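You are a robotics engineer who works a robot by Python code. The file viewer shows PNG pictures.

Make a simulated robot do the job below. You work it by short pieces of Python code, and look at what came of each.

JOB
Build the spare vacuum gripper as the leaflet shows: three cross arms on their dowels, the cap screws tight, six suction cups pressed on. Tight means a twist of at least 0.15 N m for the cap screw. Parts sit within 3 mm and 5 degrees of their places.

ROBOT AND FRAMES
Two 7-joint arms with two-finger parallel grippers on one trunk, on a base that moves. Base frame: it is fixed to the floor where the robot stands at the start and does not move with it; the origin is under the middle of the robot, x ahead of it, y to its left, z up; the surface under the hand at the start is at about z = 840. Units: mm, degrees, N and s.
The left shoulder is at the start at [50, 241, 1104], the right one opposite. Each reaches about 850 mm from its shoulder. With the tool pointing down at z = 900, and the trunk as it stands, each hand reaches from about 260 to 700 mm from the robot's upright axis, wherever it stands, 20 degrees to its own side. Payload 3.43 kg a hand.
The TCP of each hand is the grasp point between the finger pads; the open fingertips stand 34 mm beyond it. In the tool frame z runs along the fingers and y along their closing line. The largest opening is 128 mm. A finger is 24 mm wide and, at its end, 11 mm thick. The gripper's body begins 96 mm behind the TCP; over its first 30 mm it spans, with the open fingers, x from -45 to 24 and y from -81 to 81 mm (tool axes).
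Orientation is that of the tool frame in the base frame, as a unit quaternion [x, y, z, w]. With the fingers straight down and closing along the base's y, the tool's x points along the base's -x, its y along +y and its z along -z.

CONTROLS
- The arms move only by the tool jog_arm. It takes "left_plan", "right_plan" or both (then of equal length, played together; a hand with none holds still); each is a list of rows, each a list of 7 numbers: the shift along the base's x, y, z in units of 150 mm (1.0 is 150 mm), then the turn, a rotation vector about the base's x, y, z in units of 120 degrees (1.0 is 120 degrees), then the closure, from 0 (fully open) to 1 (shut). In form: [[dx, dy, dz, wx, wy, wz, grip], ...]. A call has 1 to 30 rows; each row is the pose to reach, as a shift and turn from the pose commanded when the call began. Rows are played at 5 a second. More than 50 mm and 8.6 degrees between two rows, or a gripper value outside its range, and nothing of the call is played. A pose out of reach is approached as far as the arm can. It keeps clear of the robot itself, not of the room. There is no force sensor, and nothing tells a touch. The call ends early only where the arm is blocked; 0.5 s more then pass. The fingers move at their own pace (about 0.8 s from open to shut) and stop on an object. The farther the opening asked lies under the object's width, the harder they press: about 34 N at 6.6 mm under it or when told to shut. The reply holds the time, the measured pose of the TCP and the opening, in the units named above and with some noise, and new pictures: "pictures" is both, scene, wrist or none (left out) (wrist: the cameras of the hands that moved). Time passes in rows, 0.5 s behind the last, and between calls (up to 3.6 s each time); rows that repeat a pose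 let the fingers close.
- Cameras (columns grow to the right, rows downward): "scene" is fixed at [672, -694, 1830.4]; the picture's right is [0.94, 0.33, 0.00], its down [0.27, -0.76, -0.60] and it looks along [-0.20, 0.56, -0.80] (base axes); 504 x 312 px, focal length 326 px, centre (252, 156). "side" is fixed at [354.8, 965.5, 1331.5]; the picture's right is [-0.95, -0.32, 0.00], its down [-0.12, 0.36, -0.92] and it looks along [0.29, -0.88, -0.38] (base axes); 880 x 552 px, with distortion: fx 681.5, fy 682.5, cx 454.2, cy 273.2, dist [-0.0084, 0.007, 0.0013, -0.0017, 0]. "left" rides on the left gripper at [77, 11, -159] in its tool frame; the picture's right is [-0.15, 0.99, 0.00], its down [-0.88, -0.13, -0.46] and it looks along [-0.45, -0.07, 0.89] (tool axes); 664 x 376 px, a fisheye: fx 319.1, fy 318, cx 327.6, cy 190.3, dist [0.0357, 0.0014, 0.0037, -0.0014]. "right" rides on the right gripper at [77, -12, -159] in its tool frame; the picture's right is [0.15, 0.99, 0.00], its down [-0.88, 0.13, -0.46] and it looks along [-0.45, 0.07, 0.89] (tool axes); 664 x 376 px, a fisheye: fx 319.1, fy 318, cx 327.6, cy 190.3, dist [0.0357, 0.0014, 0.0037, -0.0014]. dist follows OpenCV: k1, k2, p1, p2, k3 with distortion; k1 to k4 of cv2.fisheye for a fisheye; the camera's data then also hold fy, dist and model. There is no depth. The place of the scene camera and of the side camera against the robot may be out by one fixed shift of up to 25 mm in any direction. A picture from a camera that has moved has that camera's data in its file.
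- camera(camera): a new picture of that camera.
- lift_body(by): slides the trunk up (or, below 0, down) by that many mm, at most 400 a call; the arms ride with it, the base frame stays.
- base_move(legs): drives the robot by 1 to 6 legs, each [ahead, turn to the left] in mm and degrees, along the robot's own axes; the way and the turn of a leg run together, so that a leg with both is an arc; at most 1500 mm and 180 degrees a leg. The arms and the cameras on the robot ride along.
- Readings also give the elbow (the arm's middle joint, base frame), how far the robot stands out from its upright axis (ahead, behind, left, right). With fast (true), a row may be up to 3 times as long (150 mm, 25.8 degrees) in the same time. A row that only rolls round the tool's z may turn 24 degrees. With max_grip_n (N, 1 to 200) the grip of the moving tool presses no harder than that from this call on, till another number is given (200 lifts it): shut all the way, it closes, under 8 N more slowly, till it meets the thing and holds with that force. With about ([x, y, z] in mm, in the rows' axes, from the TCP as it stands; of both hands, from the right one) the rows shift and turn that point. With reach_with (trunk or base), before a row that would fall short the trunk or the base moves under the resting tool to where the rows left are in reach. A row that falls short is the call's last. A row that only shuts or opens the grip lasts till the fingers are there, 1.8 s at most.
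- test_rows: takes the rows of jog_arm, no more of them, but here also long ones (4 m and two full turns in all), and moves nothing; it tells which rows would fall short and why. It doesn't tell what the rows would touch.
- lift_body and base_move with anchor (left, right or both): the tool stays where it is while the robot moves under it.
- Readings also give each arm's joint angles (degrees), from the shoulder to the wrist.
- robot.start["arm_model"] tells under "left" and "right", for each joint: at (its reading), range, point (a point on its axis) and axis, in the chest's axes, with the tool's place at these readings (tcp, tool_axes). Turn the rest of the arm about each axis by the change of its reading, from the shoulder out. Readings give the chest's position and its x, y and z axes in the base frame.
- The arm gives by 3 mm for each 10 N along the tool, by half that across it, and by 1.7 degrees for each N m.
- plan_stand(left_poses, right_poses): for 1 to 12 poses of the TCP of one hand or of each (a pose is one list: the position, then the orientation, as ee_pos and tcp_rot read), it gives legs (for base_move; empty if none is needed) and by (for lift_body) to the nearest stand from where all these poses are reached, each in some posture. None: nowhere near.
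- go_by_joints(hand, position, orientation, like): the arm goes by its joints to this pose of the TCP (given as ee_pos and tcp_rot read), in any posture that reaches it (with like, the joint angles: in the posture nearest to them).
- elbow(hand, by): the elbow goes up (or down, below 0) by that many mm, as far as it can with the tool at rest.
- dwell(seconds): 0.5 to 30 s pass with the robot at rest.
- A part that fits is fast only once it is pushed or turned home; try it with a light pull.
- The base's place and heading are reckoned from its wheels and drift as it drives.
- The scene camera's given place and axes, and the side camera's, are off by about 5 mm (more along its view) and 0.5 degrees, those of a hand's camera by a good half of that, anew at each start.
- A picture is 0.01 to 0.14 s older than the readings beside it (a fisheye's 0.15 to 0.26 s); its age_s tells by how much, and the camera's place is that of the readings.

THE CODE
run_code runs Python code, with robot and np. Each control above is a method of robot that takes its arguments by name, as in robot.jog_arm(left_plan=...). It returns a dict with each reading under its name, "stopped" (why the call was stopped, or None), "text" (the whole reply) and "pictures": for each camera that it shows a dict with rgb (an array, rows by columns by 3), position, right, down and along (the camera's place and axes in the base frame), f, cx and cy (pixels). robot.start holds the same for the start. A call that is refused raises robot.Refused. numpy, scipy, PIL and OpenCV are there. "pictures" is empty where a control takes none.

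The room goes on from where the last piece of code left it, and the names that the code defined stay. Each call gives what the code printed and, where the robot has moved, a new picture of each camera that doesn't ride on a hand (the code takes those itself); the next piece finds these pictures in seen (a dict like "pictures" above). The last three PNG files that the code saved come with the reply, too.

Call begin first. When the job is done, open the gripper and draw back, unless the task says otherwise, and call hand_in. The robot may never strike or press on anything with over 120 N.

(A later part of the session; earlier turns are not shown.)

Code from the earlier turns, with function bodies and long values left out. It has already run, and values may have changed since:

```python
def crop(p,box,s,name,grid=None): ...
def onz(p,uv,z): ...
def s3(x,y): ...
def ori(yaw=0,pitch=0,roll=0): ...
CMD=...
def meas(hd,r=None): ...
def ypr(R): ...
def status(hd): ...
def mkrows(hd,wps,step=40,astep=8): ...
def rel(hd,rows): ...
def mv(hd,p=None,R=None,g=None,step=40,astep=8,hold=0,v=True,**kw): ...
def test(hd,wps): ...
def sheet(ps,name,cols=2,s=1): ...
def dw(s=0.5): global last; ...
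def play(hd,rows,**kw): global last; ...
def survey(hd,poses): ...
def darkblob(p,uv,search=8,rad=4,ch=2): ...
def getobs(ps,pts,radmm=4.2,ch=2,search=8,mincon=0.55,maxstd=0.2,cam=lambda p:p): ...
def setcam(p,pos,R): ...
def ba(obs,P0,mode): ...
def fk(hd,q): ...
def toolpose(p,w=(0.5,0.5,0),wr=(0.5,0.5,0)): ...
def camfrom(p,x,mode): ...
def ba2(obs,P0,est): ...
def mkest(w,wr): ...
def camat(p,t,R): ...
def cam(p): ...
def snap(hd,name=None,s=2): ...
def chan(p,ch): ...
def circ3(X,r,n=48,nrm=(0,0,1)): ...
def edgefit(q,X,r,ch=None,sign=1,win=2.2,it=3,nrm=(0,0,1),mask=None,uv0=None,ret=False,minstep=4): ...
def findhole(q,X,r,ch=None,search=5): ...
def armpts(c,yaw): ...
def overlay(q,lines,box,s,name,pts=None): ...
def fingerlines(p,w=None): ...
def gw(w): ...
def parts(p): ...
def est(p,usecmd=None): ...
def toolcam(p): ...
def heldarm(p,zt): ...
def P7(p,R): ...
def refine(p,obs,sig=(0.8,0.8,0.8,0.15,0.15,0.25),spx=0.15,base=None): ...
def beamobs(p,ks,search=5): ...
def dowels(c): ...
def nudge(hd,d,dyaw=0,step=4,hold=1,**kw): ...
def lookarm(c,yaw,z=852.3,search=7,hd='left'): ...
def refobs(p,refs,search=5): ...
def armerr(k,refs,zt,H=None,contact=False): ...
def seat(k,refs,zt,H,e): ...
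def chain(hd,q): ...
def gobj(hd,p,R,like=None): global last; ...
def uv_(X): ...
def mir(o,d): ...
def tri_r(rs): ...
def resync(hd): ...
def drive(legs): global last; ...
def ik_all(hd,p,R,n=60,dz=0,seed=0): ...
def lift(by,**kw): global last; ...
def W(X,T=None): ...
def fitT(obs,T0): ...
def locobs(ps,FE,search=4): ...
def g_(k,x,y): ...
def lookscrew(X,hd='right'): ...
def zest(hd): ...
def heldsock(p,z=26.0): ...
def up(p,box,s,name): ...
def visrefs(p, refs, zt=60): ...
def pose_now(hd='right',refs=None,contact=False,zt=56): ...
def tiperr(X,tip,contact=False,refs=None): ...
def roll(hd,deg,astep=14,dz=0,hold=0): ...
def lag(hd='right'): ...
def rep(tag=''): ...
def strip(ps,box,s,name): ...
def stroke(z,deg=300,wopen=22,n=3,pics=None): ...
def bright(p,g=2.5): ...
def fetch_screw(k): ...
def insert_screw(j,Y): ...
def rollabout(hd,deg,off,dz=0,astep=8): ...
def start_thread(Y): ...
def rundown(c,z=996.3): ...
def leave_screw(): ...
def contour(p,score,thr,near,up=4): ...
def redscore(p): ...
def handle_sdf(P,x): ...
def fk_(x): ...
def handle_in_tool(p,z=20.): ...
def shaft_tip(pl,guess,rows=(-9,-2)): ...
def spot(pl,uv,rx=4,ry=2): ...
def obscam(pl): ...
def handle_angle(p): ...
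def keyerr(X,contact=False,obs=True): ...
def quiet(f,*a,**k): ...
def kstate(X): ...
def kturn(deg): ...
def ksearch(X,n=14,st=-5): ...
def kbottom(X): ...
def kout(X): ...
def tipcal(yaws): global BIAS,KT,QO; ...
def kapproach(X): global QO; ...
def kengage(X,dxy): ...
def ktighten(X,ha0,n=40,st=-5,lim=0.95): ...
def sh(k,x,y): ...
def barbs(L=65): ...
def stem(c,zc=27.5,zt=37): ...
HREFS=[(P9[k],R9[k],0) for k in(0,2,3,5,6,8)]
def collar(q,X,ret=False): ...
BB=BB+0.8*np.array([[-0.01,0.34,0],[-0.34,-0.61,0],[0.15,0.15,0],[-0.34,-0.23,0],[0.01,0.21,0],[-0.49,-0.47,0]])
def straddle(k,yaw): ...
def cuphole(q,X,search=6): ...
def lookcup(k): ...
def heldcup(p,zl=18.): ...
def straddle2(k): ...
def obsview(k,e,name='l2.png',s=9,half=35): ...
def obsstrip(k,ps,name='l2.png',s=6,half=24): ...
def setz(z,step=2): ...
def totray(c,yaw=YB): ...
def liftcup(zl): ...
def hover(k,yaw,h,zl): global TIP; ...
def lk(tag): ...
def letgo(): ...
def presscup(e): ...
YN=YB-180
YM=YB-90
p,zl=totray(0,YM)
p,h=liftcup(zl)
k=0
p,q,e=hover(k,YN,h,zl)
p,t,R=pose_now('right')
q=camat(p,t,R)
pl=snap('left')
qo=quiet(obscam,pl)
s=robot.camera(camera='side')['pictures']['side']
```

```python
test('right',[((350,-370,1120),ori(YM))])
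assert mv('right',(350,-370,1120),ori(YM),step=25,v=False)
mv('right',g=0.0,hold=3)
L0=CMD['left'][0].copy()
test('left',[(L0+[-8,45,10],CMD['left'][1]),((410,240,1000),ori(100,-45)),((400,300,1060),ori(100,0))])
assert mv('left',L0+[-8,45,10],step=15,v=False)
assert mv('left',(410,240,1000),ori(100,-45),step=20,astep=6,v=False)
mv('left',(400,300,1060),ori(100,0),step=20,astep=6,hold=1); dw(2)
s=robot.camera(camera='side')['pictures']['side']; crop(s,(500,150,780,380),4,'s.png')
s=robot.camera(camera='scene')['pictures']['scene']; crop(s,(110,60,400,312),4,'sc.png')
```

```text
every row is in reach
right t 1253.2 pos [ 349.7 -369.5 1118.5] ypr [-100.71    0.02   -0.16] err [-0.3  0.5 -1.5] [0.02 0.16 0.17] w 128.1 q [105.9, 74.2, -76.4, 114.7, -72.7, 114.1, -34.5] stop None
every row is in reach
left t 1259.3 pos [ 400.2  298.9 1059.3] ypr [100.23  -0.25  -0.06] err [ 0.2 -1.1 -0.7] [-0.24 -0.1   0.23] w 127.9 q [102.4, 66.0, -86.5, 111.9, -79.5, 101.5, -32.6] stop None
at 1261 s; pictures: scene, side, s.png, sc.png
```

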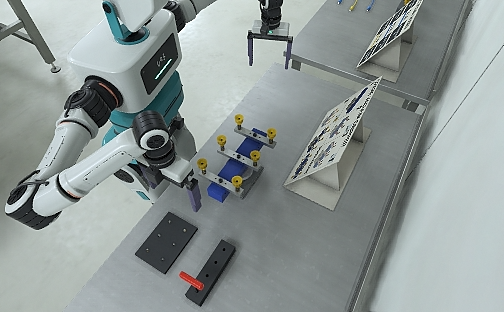

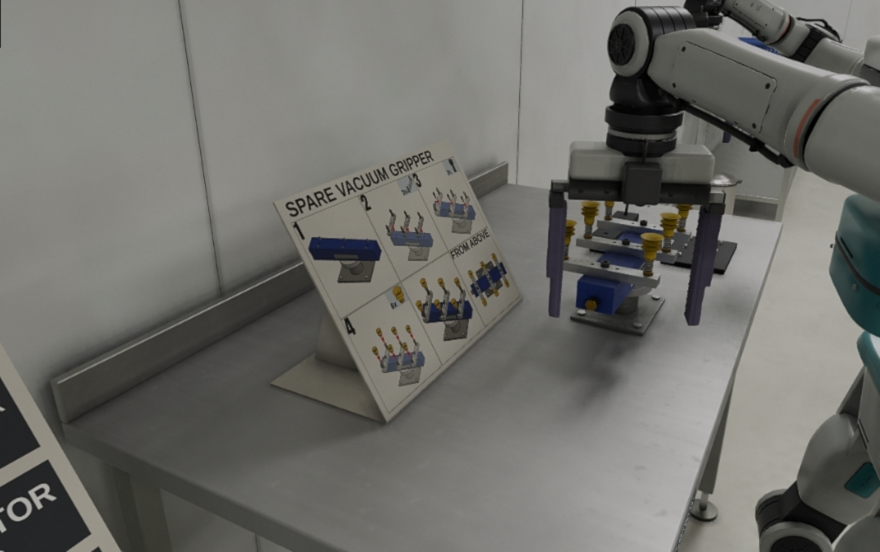

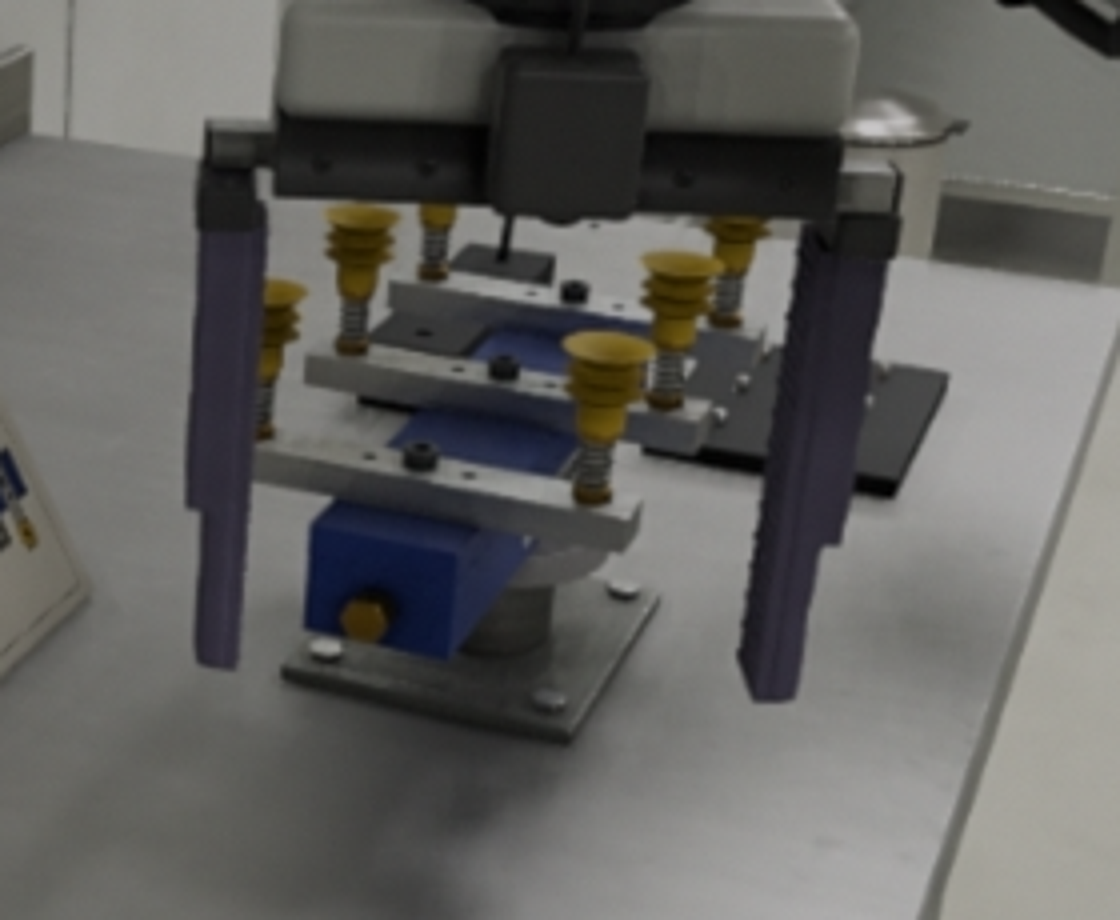

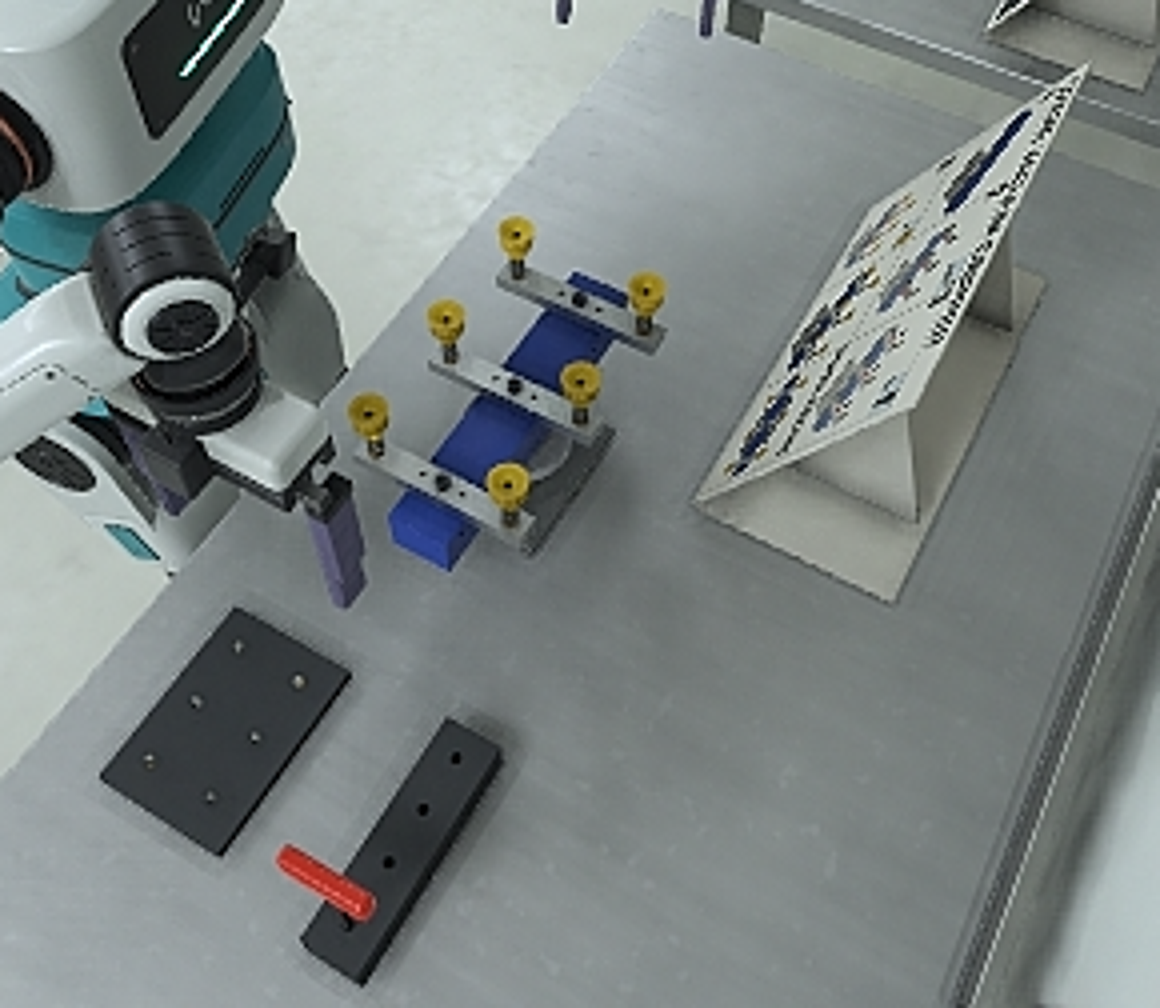

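Request:
hand_in()

```text
Handed in.
```

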